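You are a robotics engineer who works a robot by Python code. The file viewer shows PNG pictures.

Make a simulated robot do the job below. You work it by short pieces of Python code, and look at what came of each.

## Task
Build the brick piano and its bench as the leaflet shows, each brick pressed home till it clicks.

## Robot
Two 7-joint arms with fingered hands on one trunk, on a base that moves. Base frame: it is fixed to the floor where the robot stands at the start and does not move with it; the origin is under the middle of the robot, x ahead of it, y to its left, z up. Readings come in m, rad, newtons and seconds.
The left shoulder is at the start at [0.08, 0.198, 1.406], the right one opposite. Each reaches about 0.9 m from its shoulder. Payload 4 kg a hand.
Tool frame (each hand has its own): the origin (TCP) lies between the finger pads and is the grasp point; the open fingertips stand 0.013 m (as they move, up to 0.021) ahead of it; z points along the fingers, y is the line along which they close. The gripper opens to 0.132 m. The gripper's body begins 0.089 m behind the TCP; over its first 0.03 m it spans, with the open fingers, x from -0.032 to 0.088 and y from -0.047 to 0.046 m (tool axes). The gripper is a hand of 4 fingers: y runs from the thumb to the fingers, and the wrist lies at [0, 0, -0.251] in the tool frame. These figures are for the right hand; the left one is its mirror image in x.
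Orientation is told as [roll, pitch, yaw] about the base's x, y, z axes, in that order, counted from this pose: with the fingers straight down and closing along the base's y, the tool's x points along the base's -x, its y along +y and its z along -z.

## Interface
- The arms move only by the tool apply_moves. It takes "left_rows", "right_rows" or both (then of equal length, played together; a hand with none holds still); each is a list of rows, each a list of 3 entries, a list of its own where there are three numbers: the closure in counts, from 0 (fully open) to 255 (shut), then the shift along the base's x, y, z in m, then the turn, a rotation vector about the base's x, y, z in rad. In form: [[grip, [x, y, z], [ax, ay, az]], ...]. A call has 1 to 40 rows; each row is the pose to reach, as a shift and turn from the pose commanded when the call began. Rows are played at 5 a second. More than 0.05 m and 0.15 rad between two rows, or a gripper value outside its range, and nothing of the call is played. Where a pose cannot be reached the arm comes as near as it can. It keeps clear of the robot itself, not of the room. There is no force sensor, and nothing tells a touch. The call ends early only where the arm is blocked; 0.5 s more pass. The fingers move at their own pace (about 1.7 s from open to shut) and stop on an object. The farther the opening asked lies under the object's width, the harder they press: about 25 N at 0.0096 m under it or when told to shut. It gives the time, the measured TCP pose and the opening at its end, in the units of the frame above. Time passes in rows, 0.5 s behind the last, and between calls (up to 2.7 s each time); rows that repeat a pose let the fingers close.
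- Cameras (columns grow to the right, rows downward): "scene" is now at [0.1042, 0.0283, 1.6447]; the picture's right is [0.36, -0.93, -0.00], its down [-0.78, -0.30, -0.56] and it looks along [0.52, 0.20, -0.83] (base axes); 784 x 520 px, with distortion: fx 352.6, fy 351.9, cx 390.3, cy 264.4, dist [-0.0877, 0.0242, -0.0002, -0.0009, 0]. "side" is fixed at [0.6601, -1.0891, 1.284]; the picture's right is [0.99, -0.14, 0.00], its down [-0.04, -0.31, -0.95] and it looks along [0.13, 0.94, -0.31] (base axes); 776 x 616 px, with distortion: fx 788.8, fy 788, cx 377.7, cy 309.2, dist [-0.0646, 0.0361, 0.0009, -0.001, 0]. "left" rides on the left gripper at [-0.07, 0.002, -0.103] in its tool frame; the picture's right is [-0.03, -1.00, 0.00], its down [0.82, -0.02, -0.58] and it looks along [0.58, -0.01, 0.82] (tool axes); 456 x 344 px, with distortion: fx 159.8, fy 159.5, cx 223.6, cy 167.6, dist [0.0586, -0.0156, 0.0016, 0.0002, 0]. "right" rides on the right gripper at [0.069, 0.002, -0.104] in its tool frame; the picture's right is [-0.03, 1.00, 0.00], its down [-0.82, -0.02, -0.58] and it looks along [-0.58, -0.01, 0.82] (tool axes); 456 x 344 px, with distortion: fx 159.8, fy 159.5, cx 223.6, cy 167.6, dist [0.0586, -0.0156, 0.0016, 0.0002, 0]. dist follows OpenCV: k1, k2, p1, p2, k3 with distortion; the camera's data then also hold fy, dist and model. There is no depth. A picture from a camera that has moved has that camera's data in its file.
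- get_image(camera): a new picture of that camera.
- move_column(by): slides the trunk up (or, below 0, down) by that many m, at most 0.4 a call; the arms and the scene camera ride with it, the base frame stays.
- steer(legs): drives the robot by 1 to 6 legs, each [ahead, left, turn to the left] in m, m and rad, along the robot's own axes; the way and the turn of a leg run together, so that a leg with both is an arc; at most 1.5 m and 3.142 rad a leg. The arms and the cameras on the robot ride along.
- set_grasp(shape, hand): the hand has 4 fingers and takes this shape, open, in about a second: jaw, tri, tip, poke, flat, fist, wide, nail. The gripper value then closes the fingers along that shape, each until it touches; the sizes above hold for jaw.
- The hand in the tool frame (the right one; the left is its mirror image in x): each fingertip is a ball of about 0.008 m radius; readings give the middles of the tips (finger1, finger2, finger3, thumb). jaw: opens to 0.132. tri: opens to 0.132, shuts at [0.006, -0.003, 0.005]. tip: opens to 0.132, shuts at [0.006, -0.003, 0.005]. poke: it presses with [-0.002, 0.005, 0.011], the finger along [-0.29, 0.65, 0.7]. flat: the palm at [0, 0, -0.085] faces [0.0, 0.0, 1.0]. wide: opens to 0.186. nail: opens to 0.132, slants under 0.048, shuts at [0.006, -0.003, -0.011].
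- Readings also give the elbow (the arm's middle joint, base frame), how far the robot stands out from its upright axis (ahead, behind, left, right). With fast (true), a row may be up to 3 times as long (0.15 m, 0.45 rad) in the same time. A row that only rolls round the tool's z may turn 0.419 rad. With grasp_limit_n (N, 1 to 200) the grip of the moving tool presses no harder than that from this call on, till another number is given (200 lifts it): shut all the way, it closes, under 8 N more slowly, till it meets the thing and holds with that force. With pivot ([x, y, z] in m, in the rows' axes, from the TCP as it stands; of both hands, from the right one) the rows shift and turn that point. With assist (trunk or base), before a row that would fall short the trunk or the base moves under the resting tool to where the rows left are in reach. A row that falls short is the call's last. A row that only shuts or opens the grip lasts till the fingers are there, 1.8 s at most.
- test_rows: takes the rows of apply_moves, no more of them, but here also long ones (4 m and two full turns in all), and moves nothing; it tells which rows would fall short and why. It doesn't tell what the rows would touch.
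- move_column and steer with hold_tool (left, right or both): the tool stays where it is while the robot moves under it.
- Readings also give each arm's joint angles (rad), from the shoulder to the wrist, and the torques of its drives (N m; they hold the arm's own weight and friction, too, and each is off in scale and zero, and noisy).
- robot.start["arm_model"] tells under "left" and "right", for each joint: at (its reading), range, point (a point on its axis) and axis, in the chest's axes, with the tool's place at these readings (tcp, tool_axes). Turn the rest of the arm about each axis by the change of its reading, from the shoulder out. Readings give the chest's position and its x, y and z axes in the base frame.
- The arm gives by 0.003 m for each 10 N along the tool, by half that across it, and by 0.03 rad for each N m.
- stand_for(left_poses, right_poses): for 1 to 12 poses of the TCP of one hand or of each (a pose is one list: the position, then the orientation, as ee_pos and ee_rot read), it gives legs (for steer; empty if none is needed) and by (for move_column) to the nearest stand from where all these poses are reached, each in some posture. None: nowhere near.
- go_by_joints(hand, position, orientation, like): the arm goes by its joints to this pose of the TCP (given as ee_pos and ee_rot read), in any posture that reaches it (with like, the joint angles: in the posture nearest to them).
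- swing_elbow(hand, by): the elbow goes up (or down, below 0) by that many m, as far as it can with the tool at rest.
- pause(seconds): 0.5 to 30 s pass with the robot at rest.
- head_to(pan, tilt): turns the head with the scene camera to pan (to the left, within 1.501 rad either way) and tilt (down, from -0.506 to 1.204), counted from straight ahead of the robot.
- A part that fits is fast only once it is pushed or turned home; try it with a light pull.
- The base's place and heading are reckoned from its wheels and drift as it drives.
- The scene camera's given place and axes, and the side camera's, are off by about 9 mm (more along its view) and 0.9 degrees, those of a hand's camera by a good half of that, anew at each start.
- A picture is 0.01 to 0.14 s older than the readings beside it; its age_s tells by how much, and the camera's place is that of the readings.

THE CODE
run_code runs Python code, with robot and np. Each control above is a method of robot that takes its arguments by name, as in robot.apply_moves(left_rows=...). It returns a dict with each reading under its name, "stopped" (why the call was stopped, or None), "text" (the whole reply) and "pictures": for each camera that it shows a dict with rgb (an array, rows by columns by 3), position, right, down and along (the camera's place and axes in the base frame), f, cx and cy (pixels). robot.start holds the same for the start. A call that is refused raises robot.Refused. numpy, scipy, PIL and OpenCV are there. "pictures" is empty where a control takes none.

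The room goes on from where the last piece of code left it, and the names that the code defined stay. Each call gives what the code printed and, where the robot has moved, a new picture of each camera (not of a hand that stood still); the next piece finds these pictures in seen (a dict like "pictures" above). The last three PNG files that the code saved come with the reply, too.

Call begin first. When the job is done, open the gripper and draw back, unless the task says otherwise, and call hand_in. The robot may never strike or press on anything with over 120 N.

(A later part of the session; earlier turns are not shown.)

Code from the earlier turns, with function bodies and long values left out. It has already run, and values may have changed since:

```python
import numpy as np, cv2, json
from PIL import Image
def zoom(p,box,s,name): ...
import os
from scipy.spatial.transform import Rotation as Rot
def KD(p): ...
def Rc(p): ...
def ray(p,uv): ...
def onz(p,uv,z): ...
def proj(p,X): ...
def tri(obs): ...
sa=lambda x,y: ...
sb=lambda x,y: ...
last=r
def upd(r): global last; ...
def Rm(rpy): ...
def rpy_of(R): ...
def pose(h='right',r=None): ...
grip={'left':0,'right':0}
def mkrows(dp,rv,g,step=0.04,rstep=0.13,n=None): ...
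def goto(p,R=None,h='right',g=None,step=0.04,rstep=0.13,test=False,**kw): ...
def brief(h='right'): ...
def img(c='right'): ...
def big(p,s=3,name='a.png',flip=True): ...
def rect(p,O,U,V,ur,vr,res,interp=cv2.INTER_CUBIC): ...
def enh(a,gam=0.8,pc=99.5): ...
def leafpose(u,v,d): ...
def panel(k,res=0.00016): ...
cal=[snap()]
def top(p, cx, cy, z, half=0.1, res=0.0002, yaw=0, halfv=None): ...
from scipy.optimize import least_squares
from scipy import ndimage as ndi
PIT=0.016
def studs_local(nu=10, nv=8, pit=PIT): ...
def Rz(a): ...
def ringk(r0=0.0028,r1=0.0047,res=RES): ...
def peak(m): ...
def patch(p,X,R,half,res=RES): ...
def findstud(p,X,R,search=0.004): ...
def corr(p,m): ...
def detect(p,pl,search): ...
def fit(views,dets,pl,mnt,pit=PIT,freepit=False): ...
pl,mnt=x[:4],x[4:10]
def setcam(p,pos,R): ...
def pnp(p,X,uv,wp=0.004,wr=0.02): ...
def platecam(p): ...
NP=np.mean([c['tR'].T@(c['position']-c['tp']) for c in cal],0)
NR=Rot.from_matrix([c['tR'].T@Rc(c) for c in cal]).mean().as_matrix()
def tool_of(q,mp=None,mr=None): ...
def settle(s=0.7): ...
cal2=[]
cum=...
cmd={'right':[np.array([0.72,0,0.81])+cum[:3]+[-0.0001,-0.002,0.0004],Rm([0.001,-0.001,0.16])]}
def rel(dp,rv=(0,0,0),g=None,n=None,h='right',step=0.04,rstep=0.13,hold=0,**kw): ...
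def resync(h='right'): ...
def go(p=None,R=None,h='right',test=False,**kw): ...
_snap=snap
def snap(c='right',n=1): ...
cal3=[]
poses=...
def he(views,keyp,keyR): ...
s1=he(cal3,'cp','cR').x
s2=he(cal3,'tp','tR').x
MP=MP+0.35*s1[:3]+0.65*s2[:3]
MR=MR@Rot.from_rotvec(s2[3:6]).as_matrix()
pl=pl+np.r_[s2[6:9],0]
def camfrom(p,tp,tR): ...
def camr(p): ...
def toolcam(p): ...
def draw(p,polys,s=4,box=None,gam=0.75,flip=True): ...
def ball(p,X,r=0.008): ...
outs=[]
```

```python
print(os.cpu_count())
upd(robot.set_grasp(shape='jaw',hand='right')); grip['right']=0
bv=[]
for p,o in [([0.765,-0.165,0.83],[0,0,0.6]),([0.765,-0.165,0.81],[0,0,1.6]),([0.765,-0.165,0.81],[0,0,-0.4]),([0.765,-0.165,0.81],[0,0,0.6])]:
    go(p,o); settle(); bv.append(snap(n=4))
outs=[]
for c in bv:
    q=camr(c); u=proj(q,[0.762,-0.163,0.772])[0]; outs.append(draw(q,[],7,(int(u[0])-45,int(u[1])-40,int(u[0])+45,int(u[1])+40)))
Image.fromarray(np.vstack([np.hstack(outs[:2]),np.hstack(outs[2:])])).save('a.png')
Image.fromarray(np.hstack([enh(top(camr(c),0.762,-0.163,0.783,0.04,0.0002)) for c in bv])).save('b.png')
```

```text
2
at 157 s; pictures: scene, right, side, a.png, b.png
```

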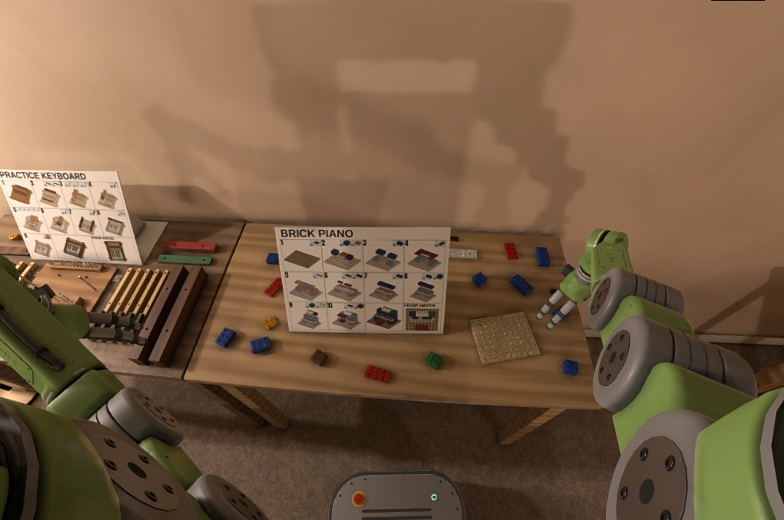

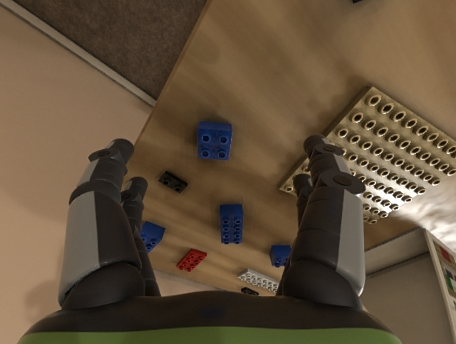

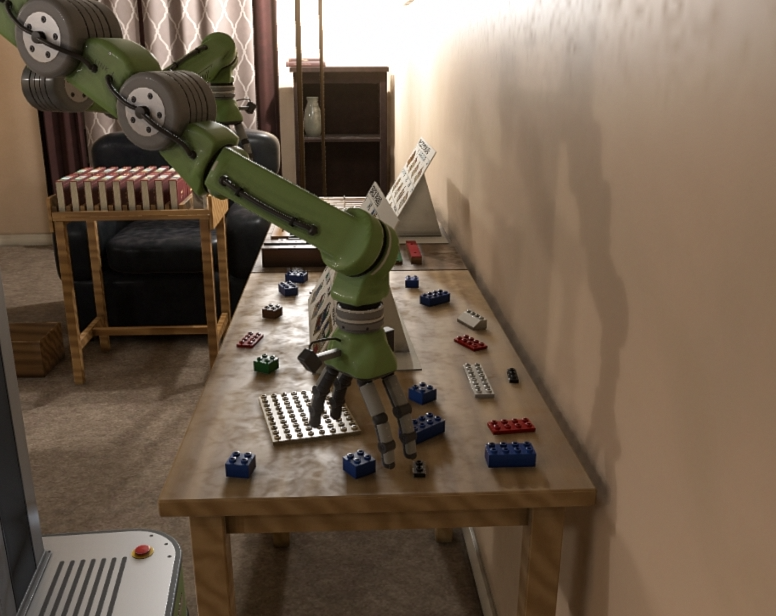

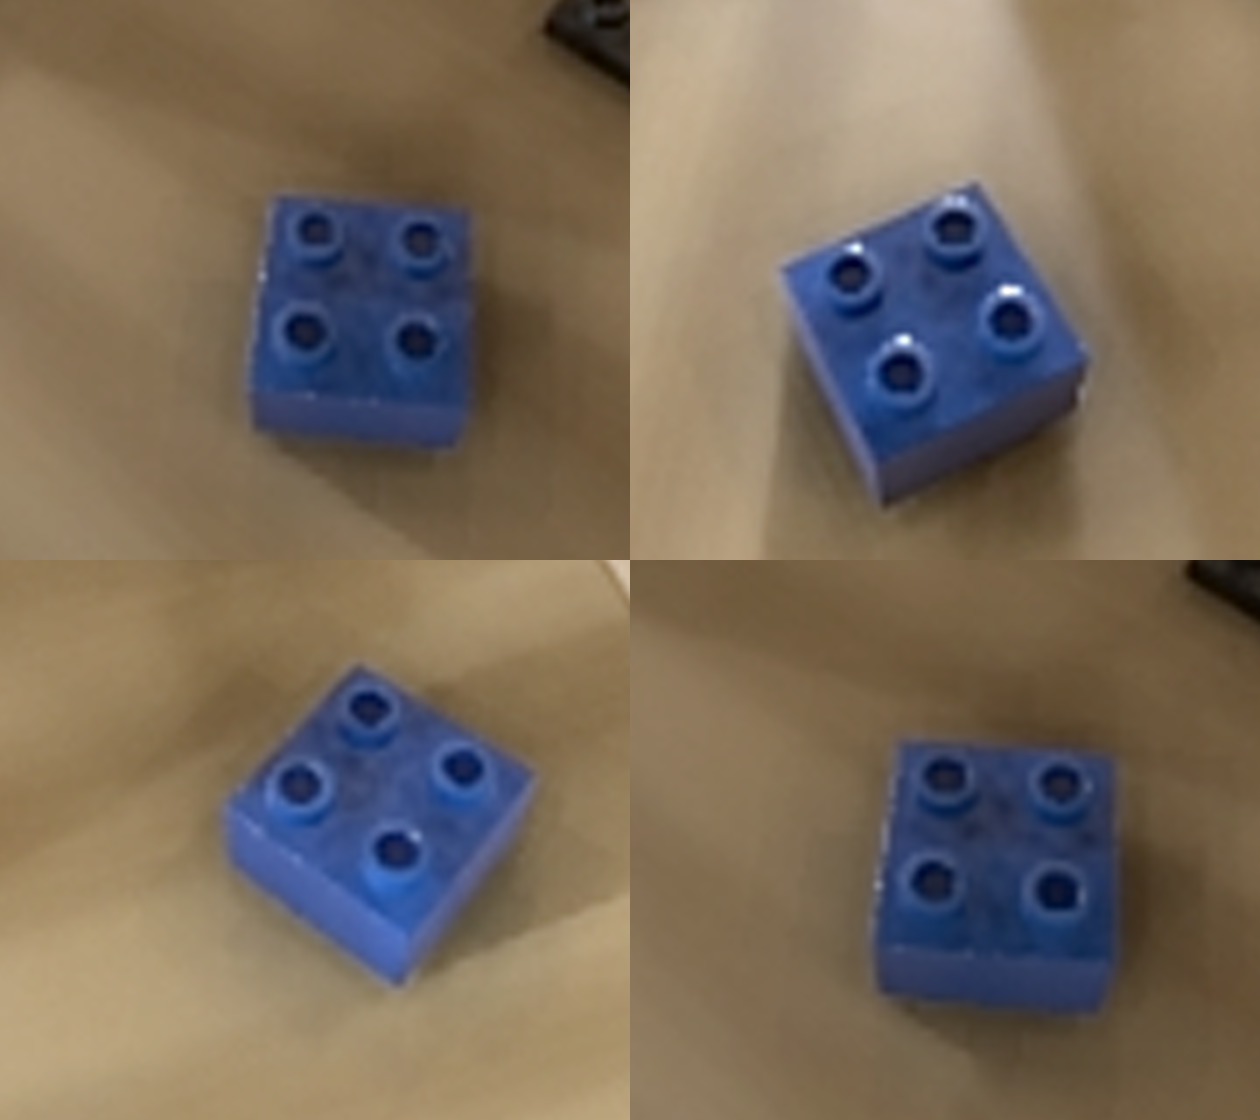

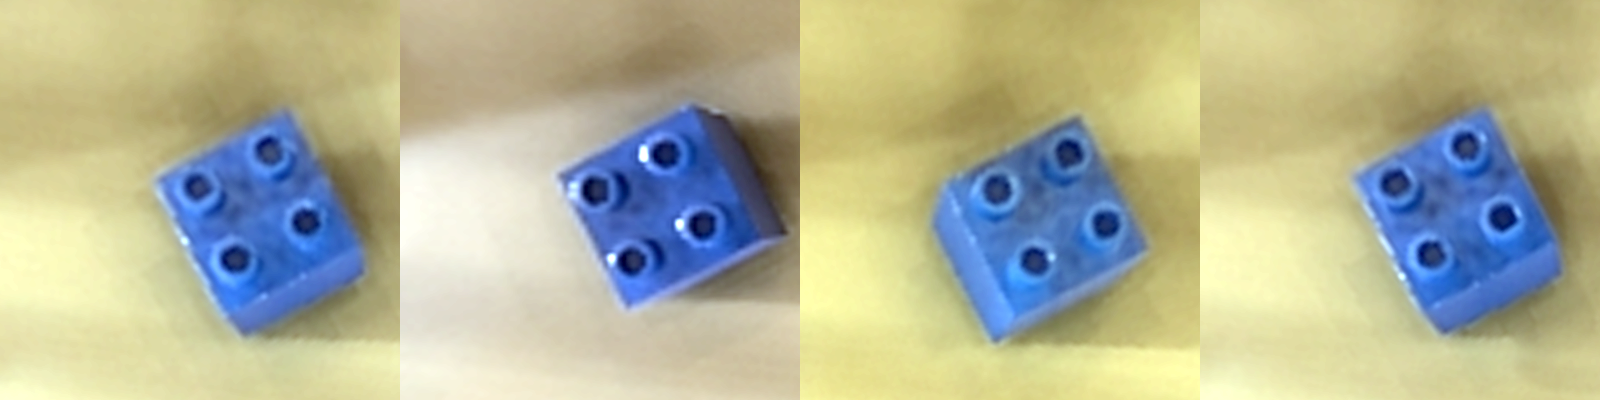

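```python
HS=0.0036; GAP=0.0001
def piece(nx,ny,h,col,slope=False): return dict(nx=nx,ny=ny,h=h,col=col,slope=slope)
def pstuds(pc,hs=None):
    hs=HS if hs is None else hs
    S=np.array([[(i-(pc['nx']-1)/2)*PIT,(j-(pc['ny']-1)/2)*PIT,pc['h']+hs] for i in range(pc['nx']) for j in range(pc['ny'])])
    if pc['slope']: S=S[S[:,1]>0]   # studs on the local +Y row
    return S
def pgeom(pc,gap=None,h=None):
    g=GAP if gap is None else gap; h=h or pc['h']
    a=pc['nx']*PIT/2-g;b=pc['ny']*PIT/2-g
    if pc['slope']: prof=[(-b,0),(b,0),(b,h),(0,h),(-b,pc.get('lip',0.0034))]
    else: prof=[(-b,0),(b,0),(b,h),(-b,h)]
    n=len(prof); V=np.array([[s*a,y,z] for s in(-1,1) for y,z in prof])
    F=[list(range(n)),list(range(n,2*n))]+[[i,(i+1)%n,n+(i+1)%n,n+i] for i in range(n)]
    return V,F
def pedges(pc,camloc,**kw):
    V,F=pgeom(pc,**kw); c=V.mean(0); E={}
    for f in F:
        n=np.cross(V[f[1]]-V[f[0]],V[f[2]]-V[f[0]]); n*=np.sign(n@(V[f[0]]-c)); vis=n@(camloc-V[f[0]])>0
        for i in range(len(f)): E.setdefault(tuple(sorted((f[i],f[(i+1)%len(f)]))),[]).append(vis)
    return V,[(k,sum(v)==1) for k,v in E.items() if any(v)]
def wire(p,pc,pos,R,col=(0,255,0)):
    V,E=pedges(pc,R.T@(p['position']-pos)); W=pos+V@R.T; t=np.linspace(0,1,6)[:,None]
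    out=[(W[a]*(1-t)+W[b]*t,col) for (a,b),_ in E]
    th=np.linspace(0,2*np.pi,20)
    for s in pstuds(pc): out.append((pos+(s+0.0028*np.c_[np.cos(th),np.sin(th),0*th])@R.T,col))
    return out
def ness(rgb,col):
    a=rgb.astype(np.float32); r,g,b=a[...,0],a[...,1],a[...,2]
    if col=='blue': return b-0.5*r-0.15*g
    if col=='red': return r-1.35*g
    if col=='green': return g-0.8*r
    if col=='yellow': return r-1.7*b
    if col=='white': return b*1.5-0.5*r
    return -(r+g+b)/3   # black, brown
def chan(p,col):
    q=dict(p); k={'blue':2,'red':0,'green':1,'yellow':0}.get(col)
    if k is not None: q['rgb']=np.repeat(p['rgb'][...,k:k+1],3,2)
    return q
def fingermask(p,uv,mar=1.5):
    # p carries 'ftips' (world) and 'fR'
    if 'ftips' not in p: return np.zeros(len(uv),bool)
    m=np.zeros(len(uv),bool); d=ray(p,uv); o=p['position']
    for t,sg in zip(p['ftips'],(1,1,-1,-1)):
        dirn=p['fR']@np.array([0,sg*0.75,-0.66]) if not p.get('nail') else p['fR']@np.array([0,sg*0.97,-0.24])
        for s in np.arange(0,0.06,0.004):
            c=t+dirn*s-o; dist=np.linalg.norm(np.cross(d,c),axis=1); m|=dist<0.008+0.06*s+mar*0.0008
    return m
def measure(p,pc,pos,R,se=3.,ss=0.003,thr=0.12):
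    cl=R.T@(p['position']-pos); V,E=pedges(pc,cl); N=ness(p['rgb'],pc['col']); cen=proj(p,pos+R@V.mean(0))[0]
    ed=[]; SL=pstuds(pc); SU=proj(p,pos+(SL-[0,0,0.001])@R.T); srad=0.0058*p['f']/np.linalg.norm(cl)
    for (a,b),sil in E:
        if not sil: continue
        A,B=proj(p,pos+V[[a,b]]@R.T); L=np.linalg.norm(B-A); n=int(L/1.5)
        if n<3: continue
        ts=np.linspace(1.5/L,1-1.5/L,n); U=proj(p,pos+(V[a]*(1-ts[:,None])+V[b]*ts[:,None])@R.T)
        nr=np.array([B[1]-A[1],A[0]-B[0]])/L; nr*=np.sign(nr@((A+B)/2-cen))
        s=np.arange(-se-1,se+1.01,0.25); Q=U[:,None,:]+s[None,:,None]*nr
        pr=ndi.map_coordinates(N,[Q[...,1],Q[...,0]],order=1,mode='nearest'); gr=-ndi.gaussian_filter1d(pr,2.5,axis=1,order=1)*4
        fm=fingermask(p,U)
        for i in range(n):
            if fm[i] or np.min(np.linalg.norm(SU-U[i],axis=1))<srad: continue
            if not(2<U[i,0]<p['rgb'].shape[1]-3 and 2<U[i,1]<p['rgb'].shape[0]-3): continue
            k=np.argmax(gr[i,4:-4])+4; g=gr[i]
            if g[k]<3 or g[k]<g[k-1] or g[k]<g[k+1]: continue
            o=s[k]+0.25*0.5*(g[k-1]-g[k+1])/(g[k-1]-2*g[k]+g[k+1]-1e-9)
            ed.append((a,b,ts[i],U[i]+o*nr,nr))
    stu=[]; q=chan(p,pc['col']); fm=fingermask(p,proj(p,pos+SL@R.T),4)
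    for k,s in enumerate(SL):
        if fm[k]: continue
        f=findstud(q,pos+R@s,R,ss)
        if f and f[1]>thr: stu.append((k,f[0]))
    return ed,stu
def resid(p,pc,pos,R,ms,we=0.35,ws=1.0,gap=None,h=None,hs=None):
    ed,stu=ms; o=[]
    if ed:
        V,_=pgeom(pc,gap,h); a,b,t,U,nr=[np.array(z) for z in zip(*ed)]
        o.append(we*np.sum((proj(p,pos+(V[a]*(1-t[:,None])+V[b]*t[:,None])@R.T)-U)*nr,1))
    if stu:
        k,U=[np.array(z) for z in zip(*stu)]; S=pstuds(dict(pc,h=h or pc['h']),hs)
        o.append(ws*(proj(p,pos+S[k]@R.T)-U).ravel())
    return np.concatenate(o) if o else np.zeros(0)
B22=piece(2,2,0.0192,'blue')
x=np.array([0.7605,-0.1735,0.7605,0.49,GAP,0.0192,HS]+[0]*8)
for it in range(3):
    views=[camr(c) for c in bv]
    sh=lambda x,i:np.r_[x[7+2*i:9+2*i],0]
    ms=[measure(p,B22,x[:3]+sh(x,i),Rz(x[3])) for i,p in enumerate(views)]
    f=lambda x:np.concatenate([resid(p,B22,x[:3]+sh(x,i),Rz(x[3]),m,gap=x[4],h=x[5],hs=x[6]) for i,(p,m) in enumerate(zip(views,ms))]+[x[7:]/0.0006*0.2])
    s=least_squares(f,x,loss='soft_l1',f_scale=0.15,x_scale=0.001);x=s.x;print(x[:4],np.round(x[4:]*1000,2),np.sqrt(np.mean(s.fun**2)),[(len(m[0]),len(m[1])) for m in ms])
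outs=[]
for i,q in enumerate(views):
    u=proj(q,x[:3]+[0,0,0.01])[0]; outs.append(draw(q,wire(q,B22,x[:3]+sh(x,i),Rz(x[3])),8,(int(u[0])-35,int(u[1])-35,int(u[0])+35,int(u[1])+35)))
Image.fromarray(np.vstack([np.hstack(outs[:2]),np.hstack(outs[2:])])).save('a.png')
```

```text
[ 0.7607 -0.173   0.7613  0.4775] [ 0.16 18.15  4.15  0.08 -0.4  -0.24  0.24 -0.36 -0.08  1.01  0.19] 0.16011718115958562 [(81, 4), (90, 4), (87, 4), (90, 4)]
[ 0.7607 -0.173   0.7615  0.476 ] [ 0.12 17.86  4.23  0.07 -0.41 -0.22  0.23 -0.37 -0.08  0.99  0.19] 0.14694340733207617 [(82, 4), (90, 4), (88, 4), (90, 4)]
[ 0.7607 -0.173   0.7615  0.4765] [ 0.14 17.95  4.18  0.07 -0.41 -0.22  0.24 -0.38 -0.07  1.    0.18] 0.14465058341503517 [(83, 4), (91, 4), (88, 4), (90, 4)]
at 157 s; pictures: a.png
```

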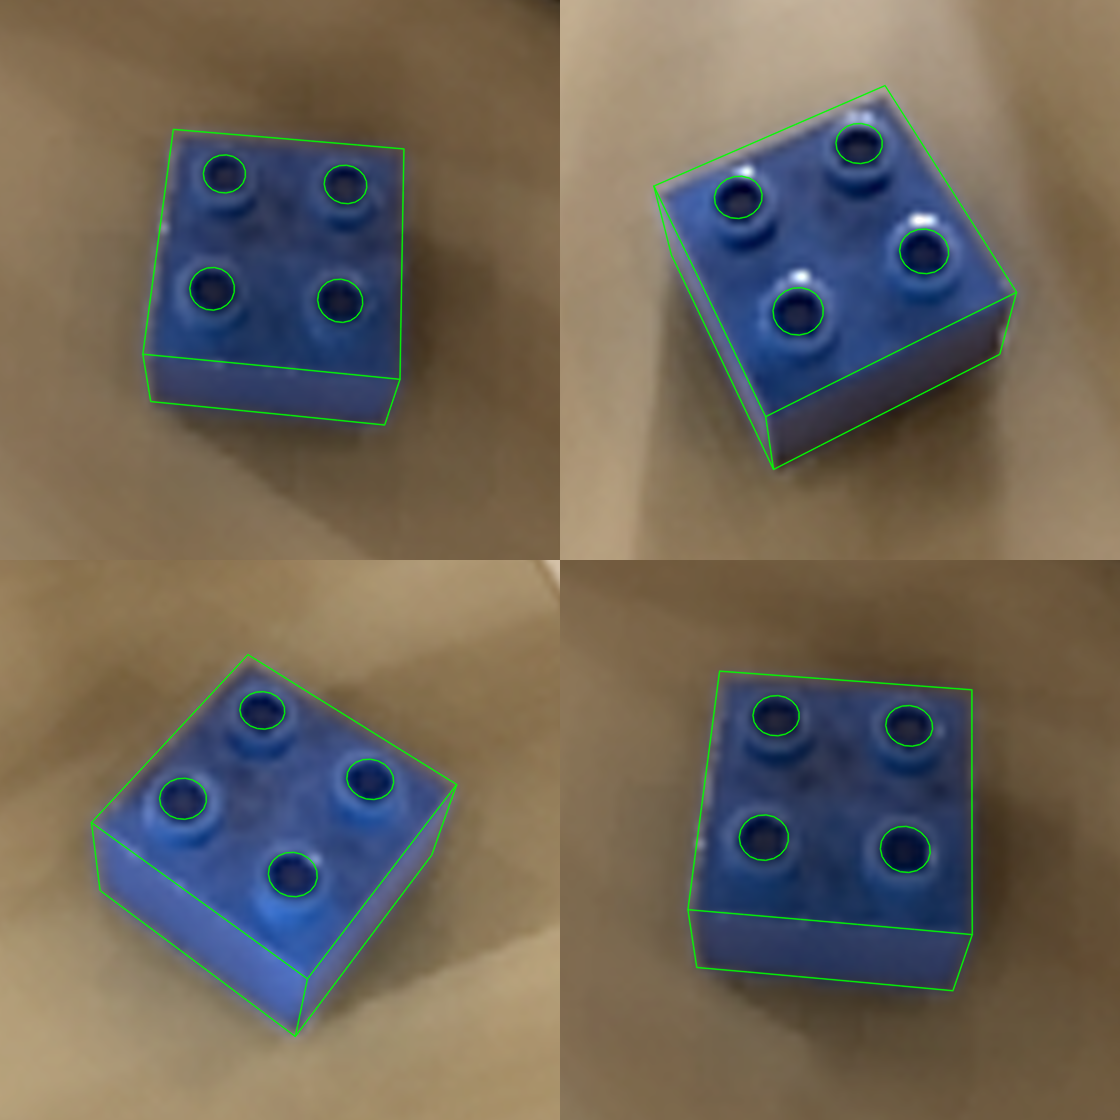

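```python
HS=0.0042; ZT=0.7600; HB=0.0192; HP=0.0064
def addf(q,c,tp,tR):
    q['ftips']=tp+c['tips']@tR.T; q['fR']=tR; q['nail']=c['tips'][:,2].mean()<-0.004; return q
def camw(c):
    q=camr(c); tp,tR=tool_of(q); return addf(q,c,tp,tR)
def camc(c): return addf(camfrom(c,c['cp'],c['cR']),c,c['cp'],c['cR'])
def camt(c): return addf(toolcam(c),c,np.zeros(3),np.eye(3))
def fitp(q,pc,pos,R,sig,its=((4,0.004),(2.5,0.003),(2,0.002)),we=0.35,ws=1.0,verbose=True):
    # sig: prior sigmas (x,y,z,rx,ry,rz) in the piece's axes
    pos=np.array(pos,float); sig=np.array(sig,float); x=np.zeros(6)
    ap=lambda x:(pos+R@x[:3],R@Rot.from_rotvec(x[3:]).as_matrix())
    for se,ss in its:
        ms=measure(q,pc,*ap(x),se,ss)
        s=least_squares(lambda x:np.r_[resid(q,pc,*ap(x),ms,we,ws),0.15*x/sig],x,loss='soft_l1',f_scale=0.15,x_scale=np.minimum(sig,0.001)); x=s.x
    if verbose: print('  fit d',np.round(x*1000,1),'n',len(ms[0]),len(ms[1]),'rms',round(float(np.sqrt(np.mean(s.fun**2))),3))
    return ap(x)
FLAT=[0.01,0.01,0.0003,1e-4,1e-4,0.2]
def show(q,items,cen,half=45,s=7,name=None,gam=0.75):
    u=proj(q,cen)[0]; H,W=q['rgb'].shape[:2]
    x0=int(np.clip(u[0]-half,0,W-2*half));y0=int(np.clip(u[1]-half,0,H-2*half))
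    pls=[]
    for it in items: pls+=wire(q,*it)
    a=draw(q,pls,s,(x0,y0,x0+2*half,y0+2*half),gam,flip=q['f']<200)
    if name: Image.fromarray(a).save(name)
    return a
def gw(w): return int(np.clip(round(255*(1-w/0.132)),0,255))
def yawof(R): return float(np.arctan2(R[1,0],R[0,0]))
def resync2():
    settle(); c=snap(); tp,tR=tool_of(camr(c)); print('resync',np.round((tp-cmd['right'][0])*1000,1),np.round(Rot.from_matrix(tR@cmd['right'][1].T).as_rotvec()*1000,1)); cmd['right']=[tp,tR]
resync2()
go([0.7607,-0.173,0.805],[0,0,0.4765],g=gw(0.055),hold=4); settle()
c=snap(n=2); q=camc(c); bp,bR=fitp(q,B22,[0.7607,-0.173,ZT],Rz(0.4765),FLAT); print(bp,yawof(bR))
go([bp[0],bp[1],ZT+0.019],[0,0,yawof(bR)],step=0.01); settle()
c=snap(n=2); q=camc(c); bp,bR=fitp(q,B22,bp,bR,FLAT); print(bp,yawof(bR)); brief()
show(q,[(B22,bp,bR)],bp,60,7,'a.png');
```

```text
resync [-0.3  0.5  0.5] [ 1.6  4.7 -7. ]
['right hand out of reach, approached as far as the arm can: row 1 (row 1: the arm is stretched; short by 0.007 m and 0.052 rad)']
  fit d [-0.3 -0.8  0.1 -0.  -0.   3.1] n 83 4 rms 0.091
[ 0.7608 -0.1738  0.7601] 0.47964070610192466
['right hand out of reach, approached as far as the arm can: row 1 (row 1: the arm is stretched; short by 0.009 m and 0.017 rad)']
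  fit d [ 0.9  0.1  0.5  0.  -0.  10.8] n 83 4 rms 0.108
[ 0.7615 -0.1734  0.7607] 0.4904859990628957
right [0.7607, -0.1683, 0.8065] [-0.001, -0.002, 0.535] w 0.0542 q [0.522, 0.99, -0.188, 0.333, 2.768, 1.333, 0.136] base [0.201, 0.3042, 0.001] t 160.7
at 161 s; pictures: scene, right, side, a.png
```

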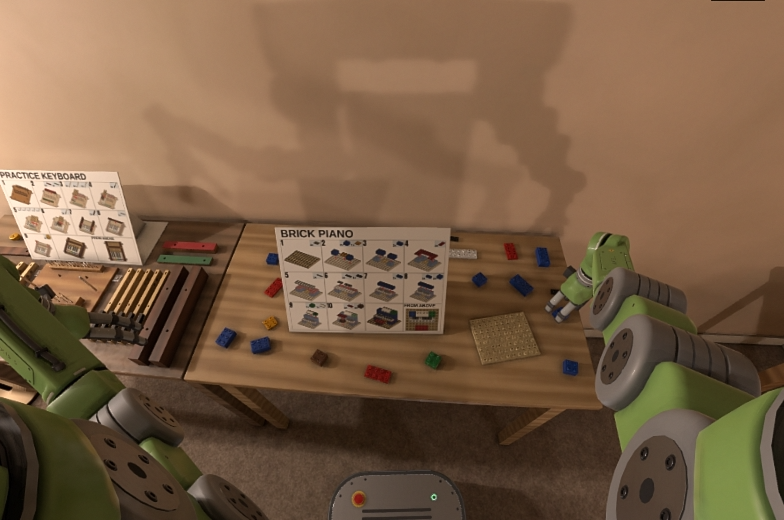

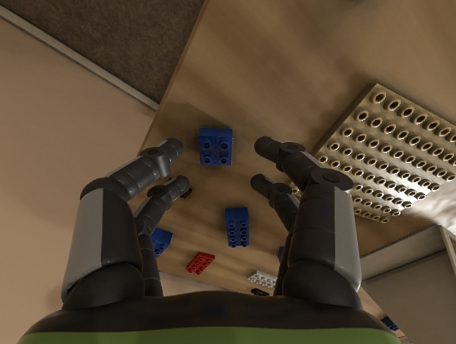

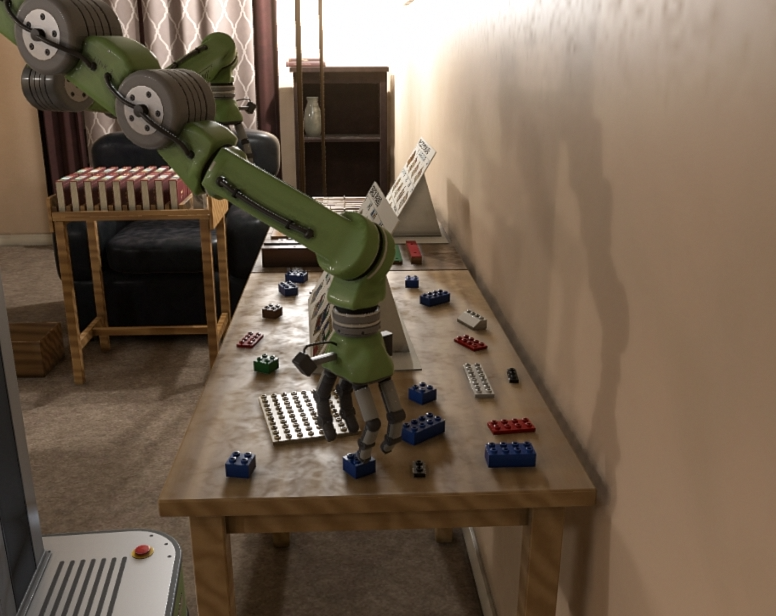

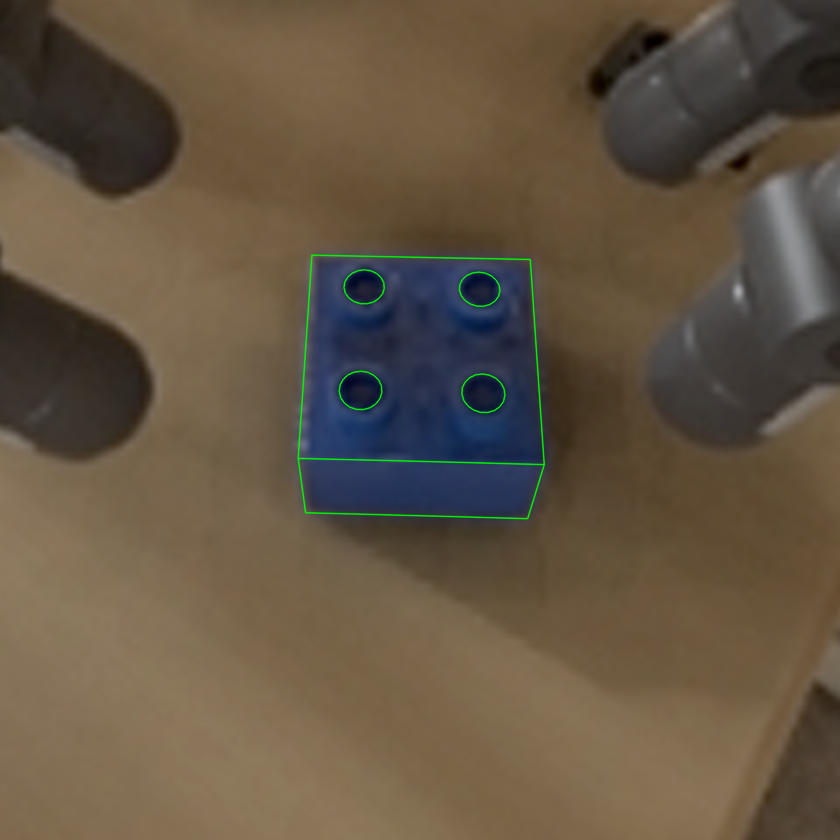

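```python
go([0.66,-0.02,0.93],[0,0,0.13],g=0)
upd(robot.steer(legs=[[0.10,-0.10,0]])); upd(robot.move_column(by=-0.07)); settle(); resync(); brief(); resync('left')
go([0.72,0,0.82],[0,0,0.13]); resync2(); brief()
def plate_from(q,pl0,use=None,free=(0.02,0.02,0.003,0.1)):
    pl_=pl0.copy()
    for sr in (0.006,0.003,0.002):
        d=detect(q,pl_,sr)
        if use is not None: d=[e for e in d if use[e[0]]]
        ks=[k for k,_ in d]; uv=np.array([u for _,u in d])
        s=least_squares(lambda x:np.r_[(proj(q,x[:3]+studs_local()[ks]@Rz(x[3]).T)-uv).ravel(),0.15*(x-pl0)/free],pl_,loss='soft_l1',f_scale=0.2,x_scale=0.001); pl_=s.x
    return pl_,len(d),np.sqrt(np.mean(s.fun**2))
c=snap(n=2); print(plate_from(camc(c),pl)); pl=plate_from(camc(c),pl)[0]
q=camc(c); th=np.linspace(0,2*np.pi,12)
Image.fromarray(draw(q,[(pl[:3]+(s+0.0028*np.c_[np.cos(th),np.sin(th),0*th])@Rz(pl[3]).T,(0,255,0)) for s in studs_local()],3)).save('a.png')
```

```text
right [0.7602, -0.1212, 0.8591] [-0.004, 0.002, 0.125] w 0.1309 q [0.316, 0.021, 0.351, 1.58, 2.121, 2.545, 0.11] base [0.3072, 0.1999, -0.002] t 166.7
resync [0.7 1.5 0.6] [-3.1  0.6  3. ]
right [0.7208, 0.0009, 0.821] [-0.003, 0.001, 0.133] w 0.1309 q [0.003, -0.129, 0.246, 1.761, 2.231, 2.4, 0.522] base [0.3072, 0.1999, -0.002] t 169.1
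(array([0.7023, 0.0001, 0.7708, 0.1311]), 80, np.float64(0.08289025200087695))
at 169 s; pictures: scene, right, left, side, a.png
```

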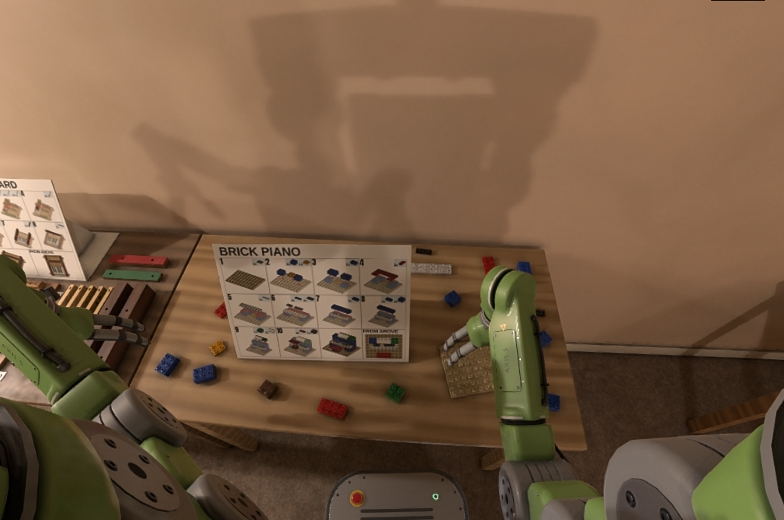

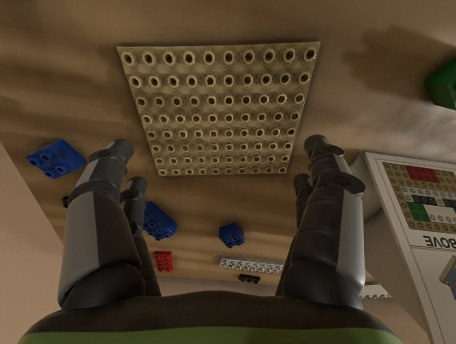

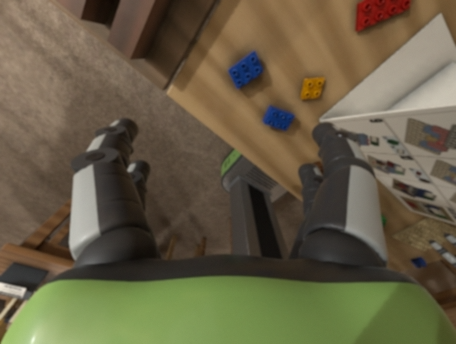

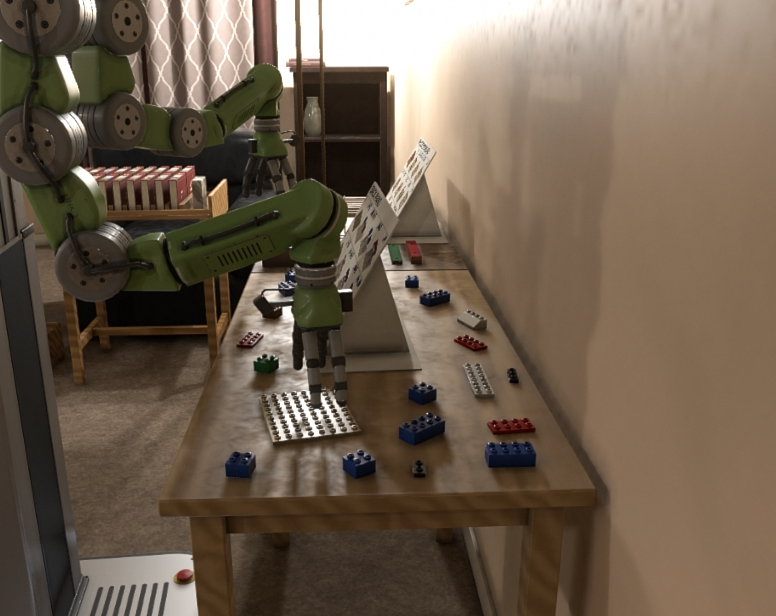

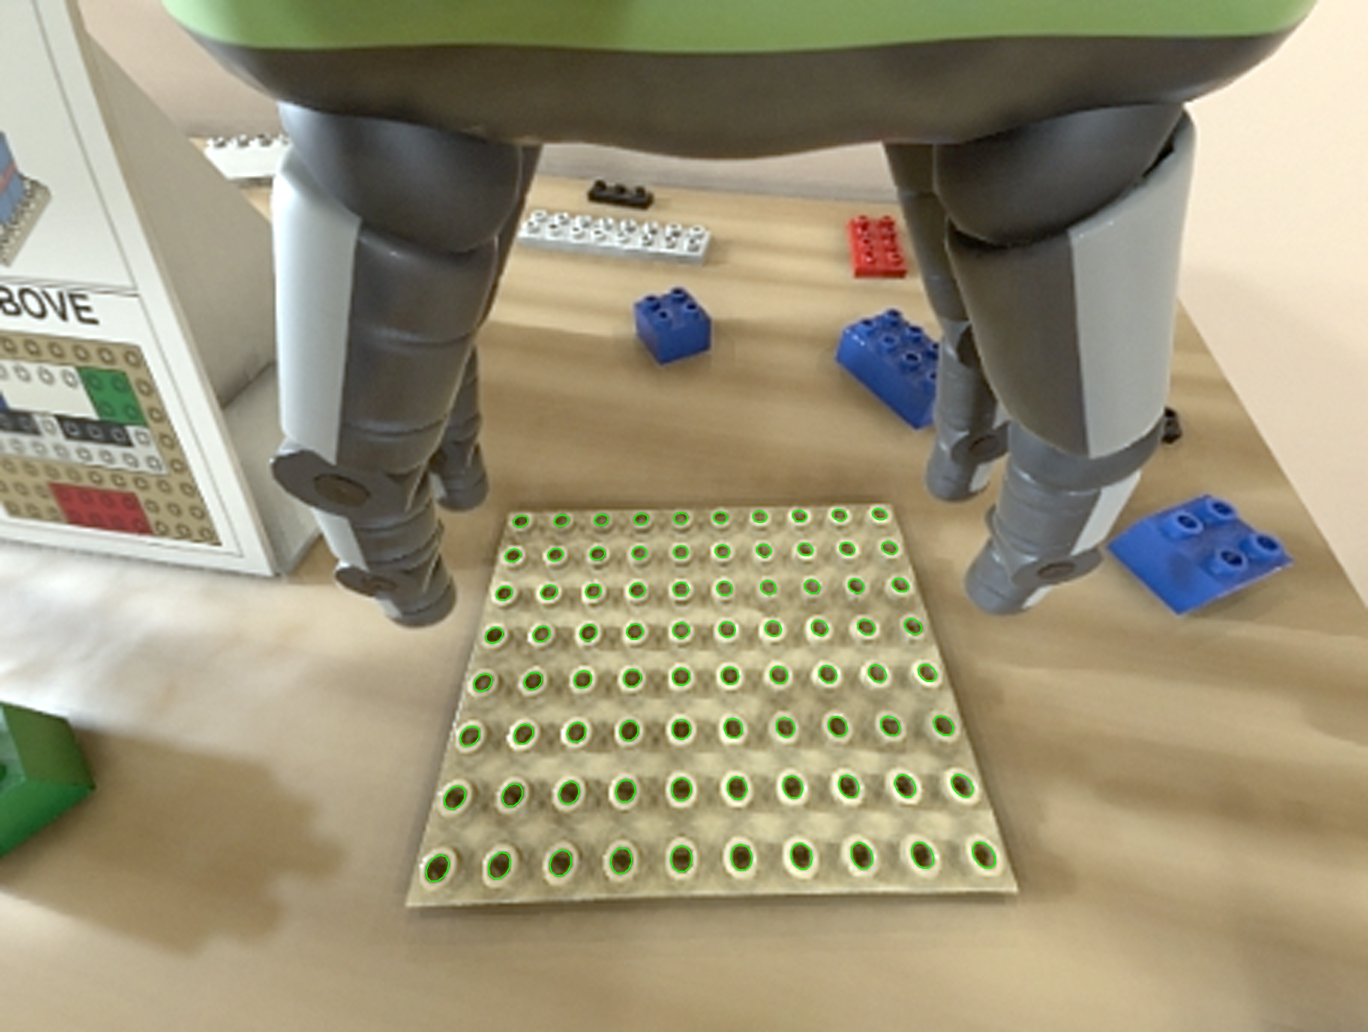

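```python
go([0.7607,-0.173,0.81],[0,0,0.48],g=gw(0.055),hold=2); settle()
c=snap(n=2); q=camc(c); bp,bR=fitp(q,B22,[0.7607,-0.173,ZT],Rz(0.48),FLAT); print(bp,yawof(bR))
go([bp[0],bp[1],ZT+0.019],[0,0,yawof(bR)],step=0.01); settle()
c=snap(n=2); q=camc(c); bp,bR=fitp(q,B22,bp,bR,FLAT); print(bp,yawof(bR)); brief()
a=show(q,[(B22,bp,bR)],bp,50,7)
go([bp[0],bp[1],ZT+0.019],[0,0,yawof(bR)]); 
rel([0,0,0],g=gw(0.034)); rel([0,0,0],g=gw(0.021),hold=2); settle(); brief()
c=snap(n=2); q=camc(c); bp2,bR2=fitp(q,B22,bp,bR,[0.003,0.003,0.0005,0.02,0.02,0.1]); print(bp2,yawof(bR2),c['tips'])
b=show(q,[(B22,bp2,bR2)],bp,50,7)
Image.fromarray(np.hstack([a,b])).save('a.png')
```

```text
fit d [ 1.2 -1.2  0.2 -0.  -0.  -2.5] n 81 4 rms 0.078
[ 0.7623 -0.1735  0.7602] 0.47752692160391047
  fit d [ 0.1  0.6  0.9 -0.  -0.   4. ] n 93 4 rms 0.096
[ 0.7621 -0.173   0.7611] 0.48152148811671186
right [0.7623, -0.1752, 0.7783] [0.002, -0.004, 0.478] w 0.0554 q [0.442, 0.14, 0.171, 1.384, 2.435, 2.089, -0.059] base [0.3072, 0.1999, -0.002] t 173.6
right [0.7623, -0.1752, 0.7784] [0.002, -0.004, 0.478] w 0.0196 q [0.442, 0.14, 0.171, 1.384, 2.435, 2.089, -0.061] base [0.3072, 0.1999, -0.002] t 177.3
  fit d [  0.8   0.    3.3  -0.7   1.  169.5] n 32 0 rms 0.482
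[ 0.7628 -0.1726  0.7644] 0.6510475761574588 [[ 0.0185  0.0178  0.0049]
 [-0.018   0.0185  0.0055]
 [-0.0181 -0.0181  0.005 ]
 [ 0.019  -0.0183  0.0061]]
at 177 s; pictures: scene, right, side, a.png
```

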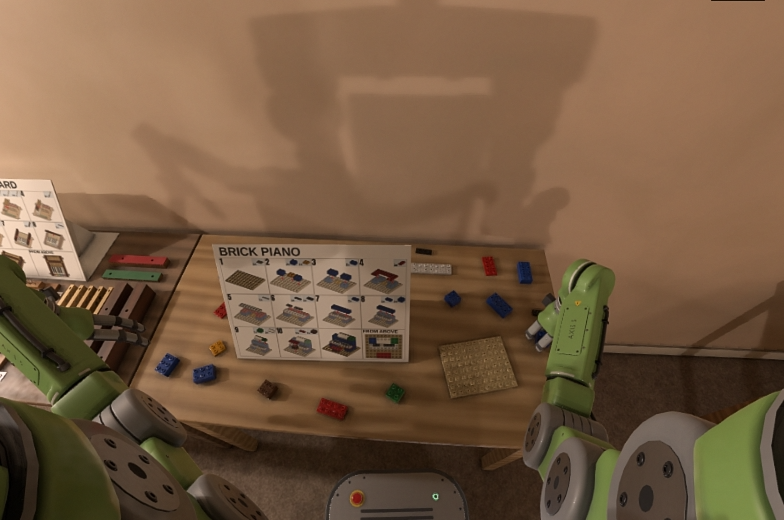

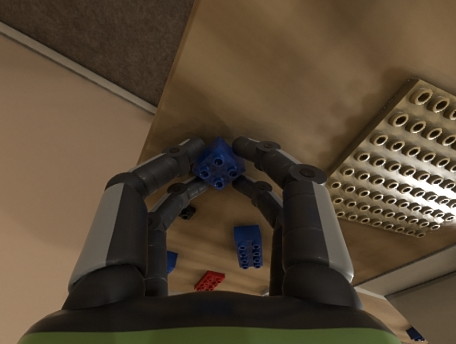

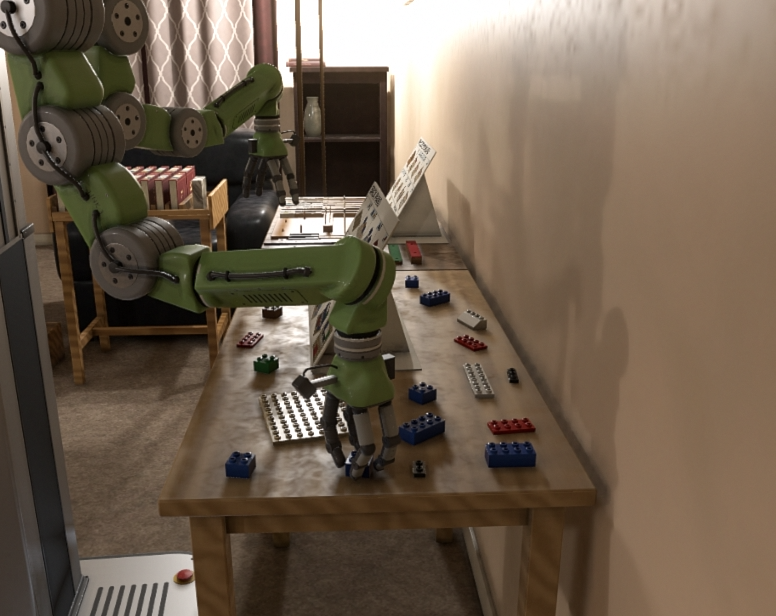

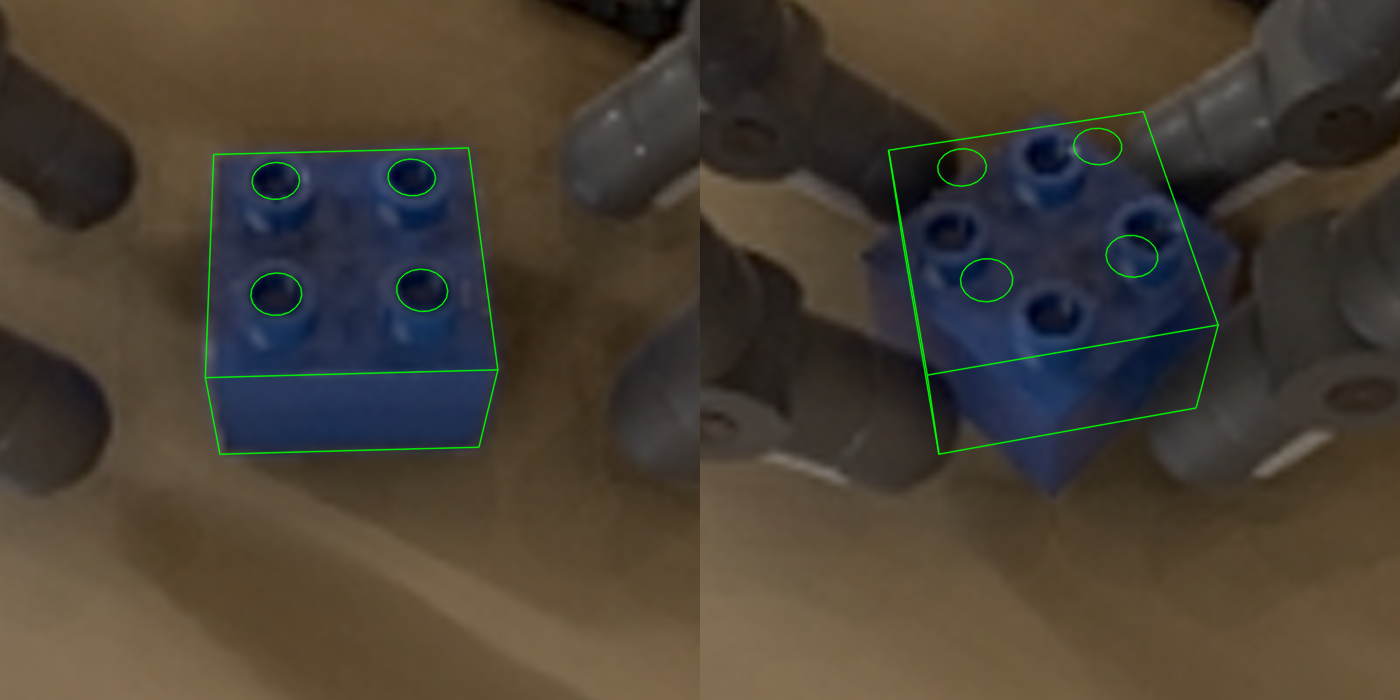

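```python
rel([0,0,0],g=gw(0.006),hold=2); settle(); brief()
c=snap(n=2); print(c['tips'])
RT=np.diag([-1.,1,-1])  # piece axes in the tool frame when aligned
q=camt(c); hp,hR=fitp(q,B22,[0,0,0.019],RT@Rz(np.pi/4),[0.003,0.003,0.001,0.03,0.03,0.15]); print(hp,Rot.from_matrix(RT@hR).as_rotvec())
a=show(q,[(B22,hp,hR)],hp,50,7)
rel([0,0,0.05],step=0.015); settle(); brief()
c=snap(n=4); q=camt(c); hp,hR=fitp(q,B22,hp,hR,[0.003,0.003,0.001,0.03,0.03,0.15]); print(hp,Rot.from_matrix(RT@hR).as_rotvec())
b=show(q,[(B22,hp,hR)],hp,50,7)
Image.fromarray(np.hstack([a,b])).save('a.png')
```

```text
right [0.7623, -0.1752, 0.7783] [0.002, -0.004, 0.478] w 0.0101 q [0.442, 0.14, 0.171, 1.384, 2.435, 2.089, -0.061] base [0.3072, 0.1999, -0.002] t 179.5
[[ 0.0182  0.0111  0.004 ]
 [-0.0179  0.01    0.0041]
 [-0.018  -0.0114  0.004 ]
 [ 0.0188 -0.01    0.004 ]]
  fit d [  0.6  -1.8   1.1  -7.1   8.6 -45.2] n 17 1 rms 0.215
[-0.0016 -0.0008  0.0179] [-0.0101  0.0054  0.7402]
right [0.7627, -0.1755, 0.8291] [0.002, -0.004, 0.476] w 0.0092 q [0.442, 0.098, 0.288, 1.456, 2.288, 2.327, -0.208] base [0.3072, 0.1999, -0.002] t 181.5
  fit d [ 0.4 -0.1 -0.7  3.2 -7.7 14.7] n 17 1 rms 0.154
[-0.002  -0.0006  0.0186] [-0.0041 -0.0007  0.7549]
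at 182 s; pictures: scene, right, side, a.png
```

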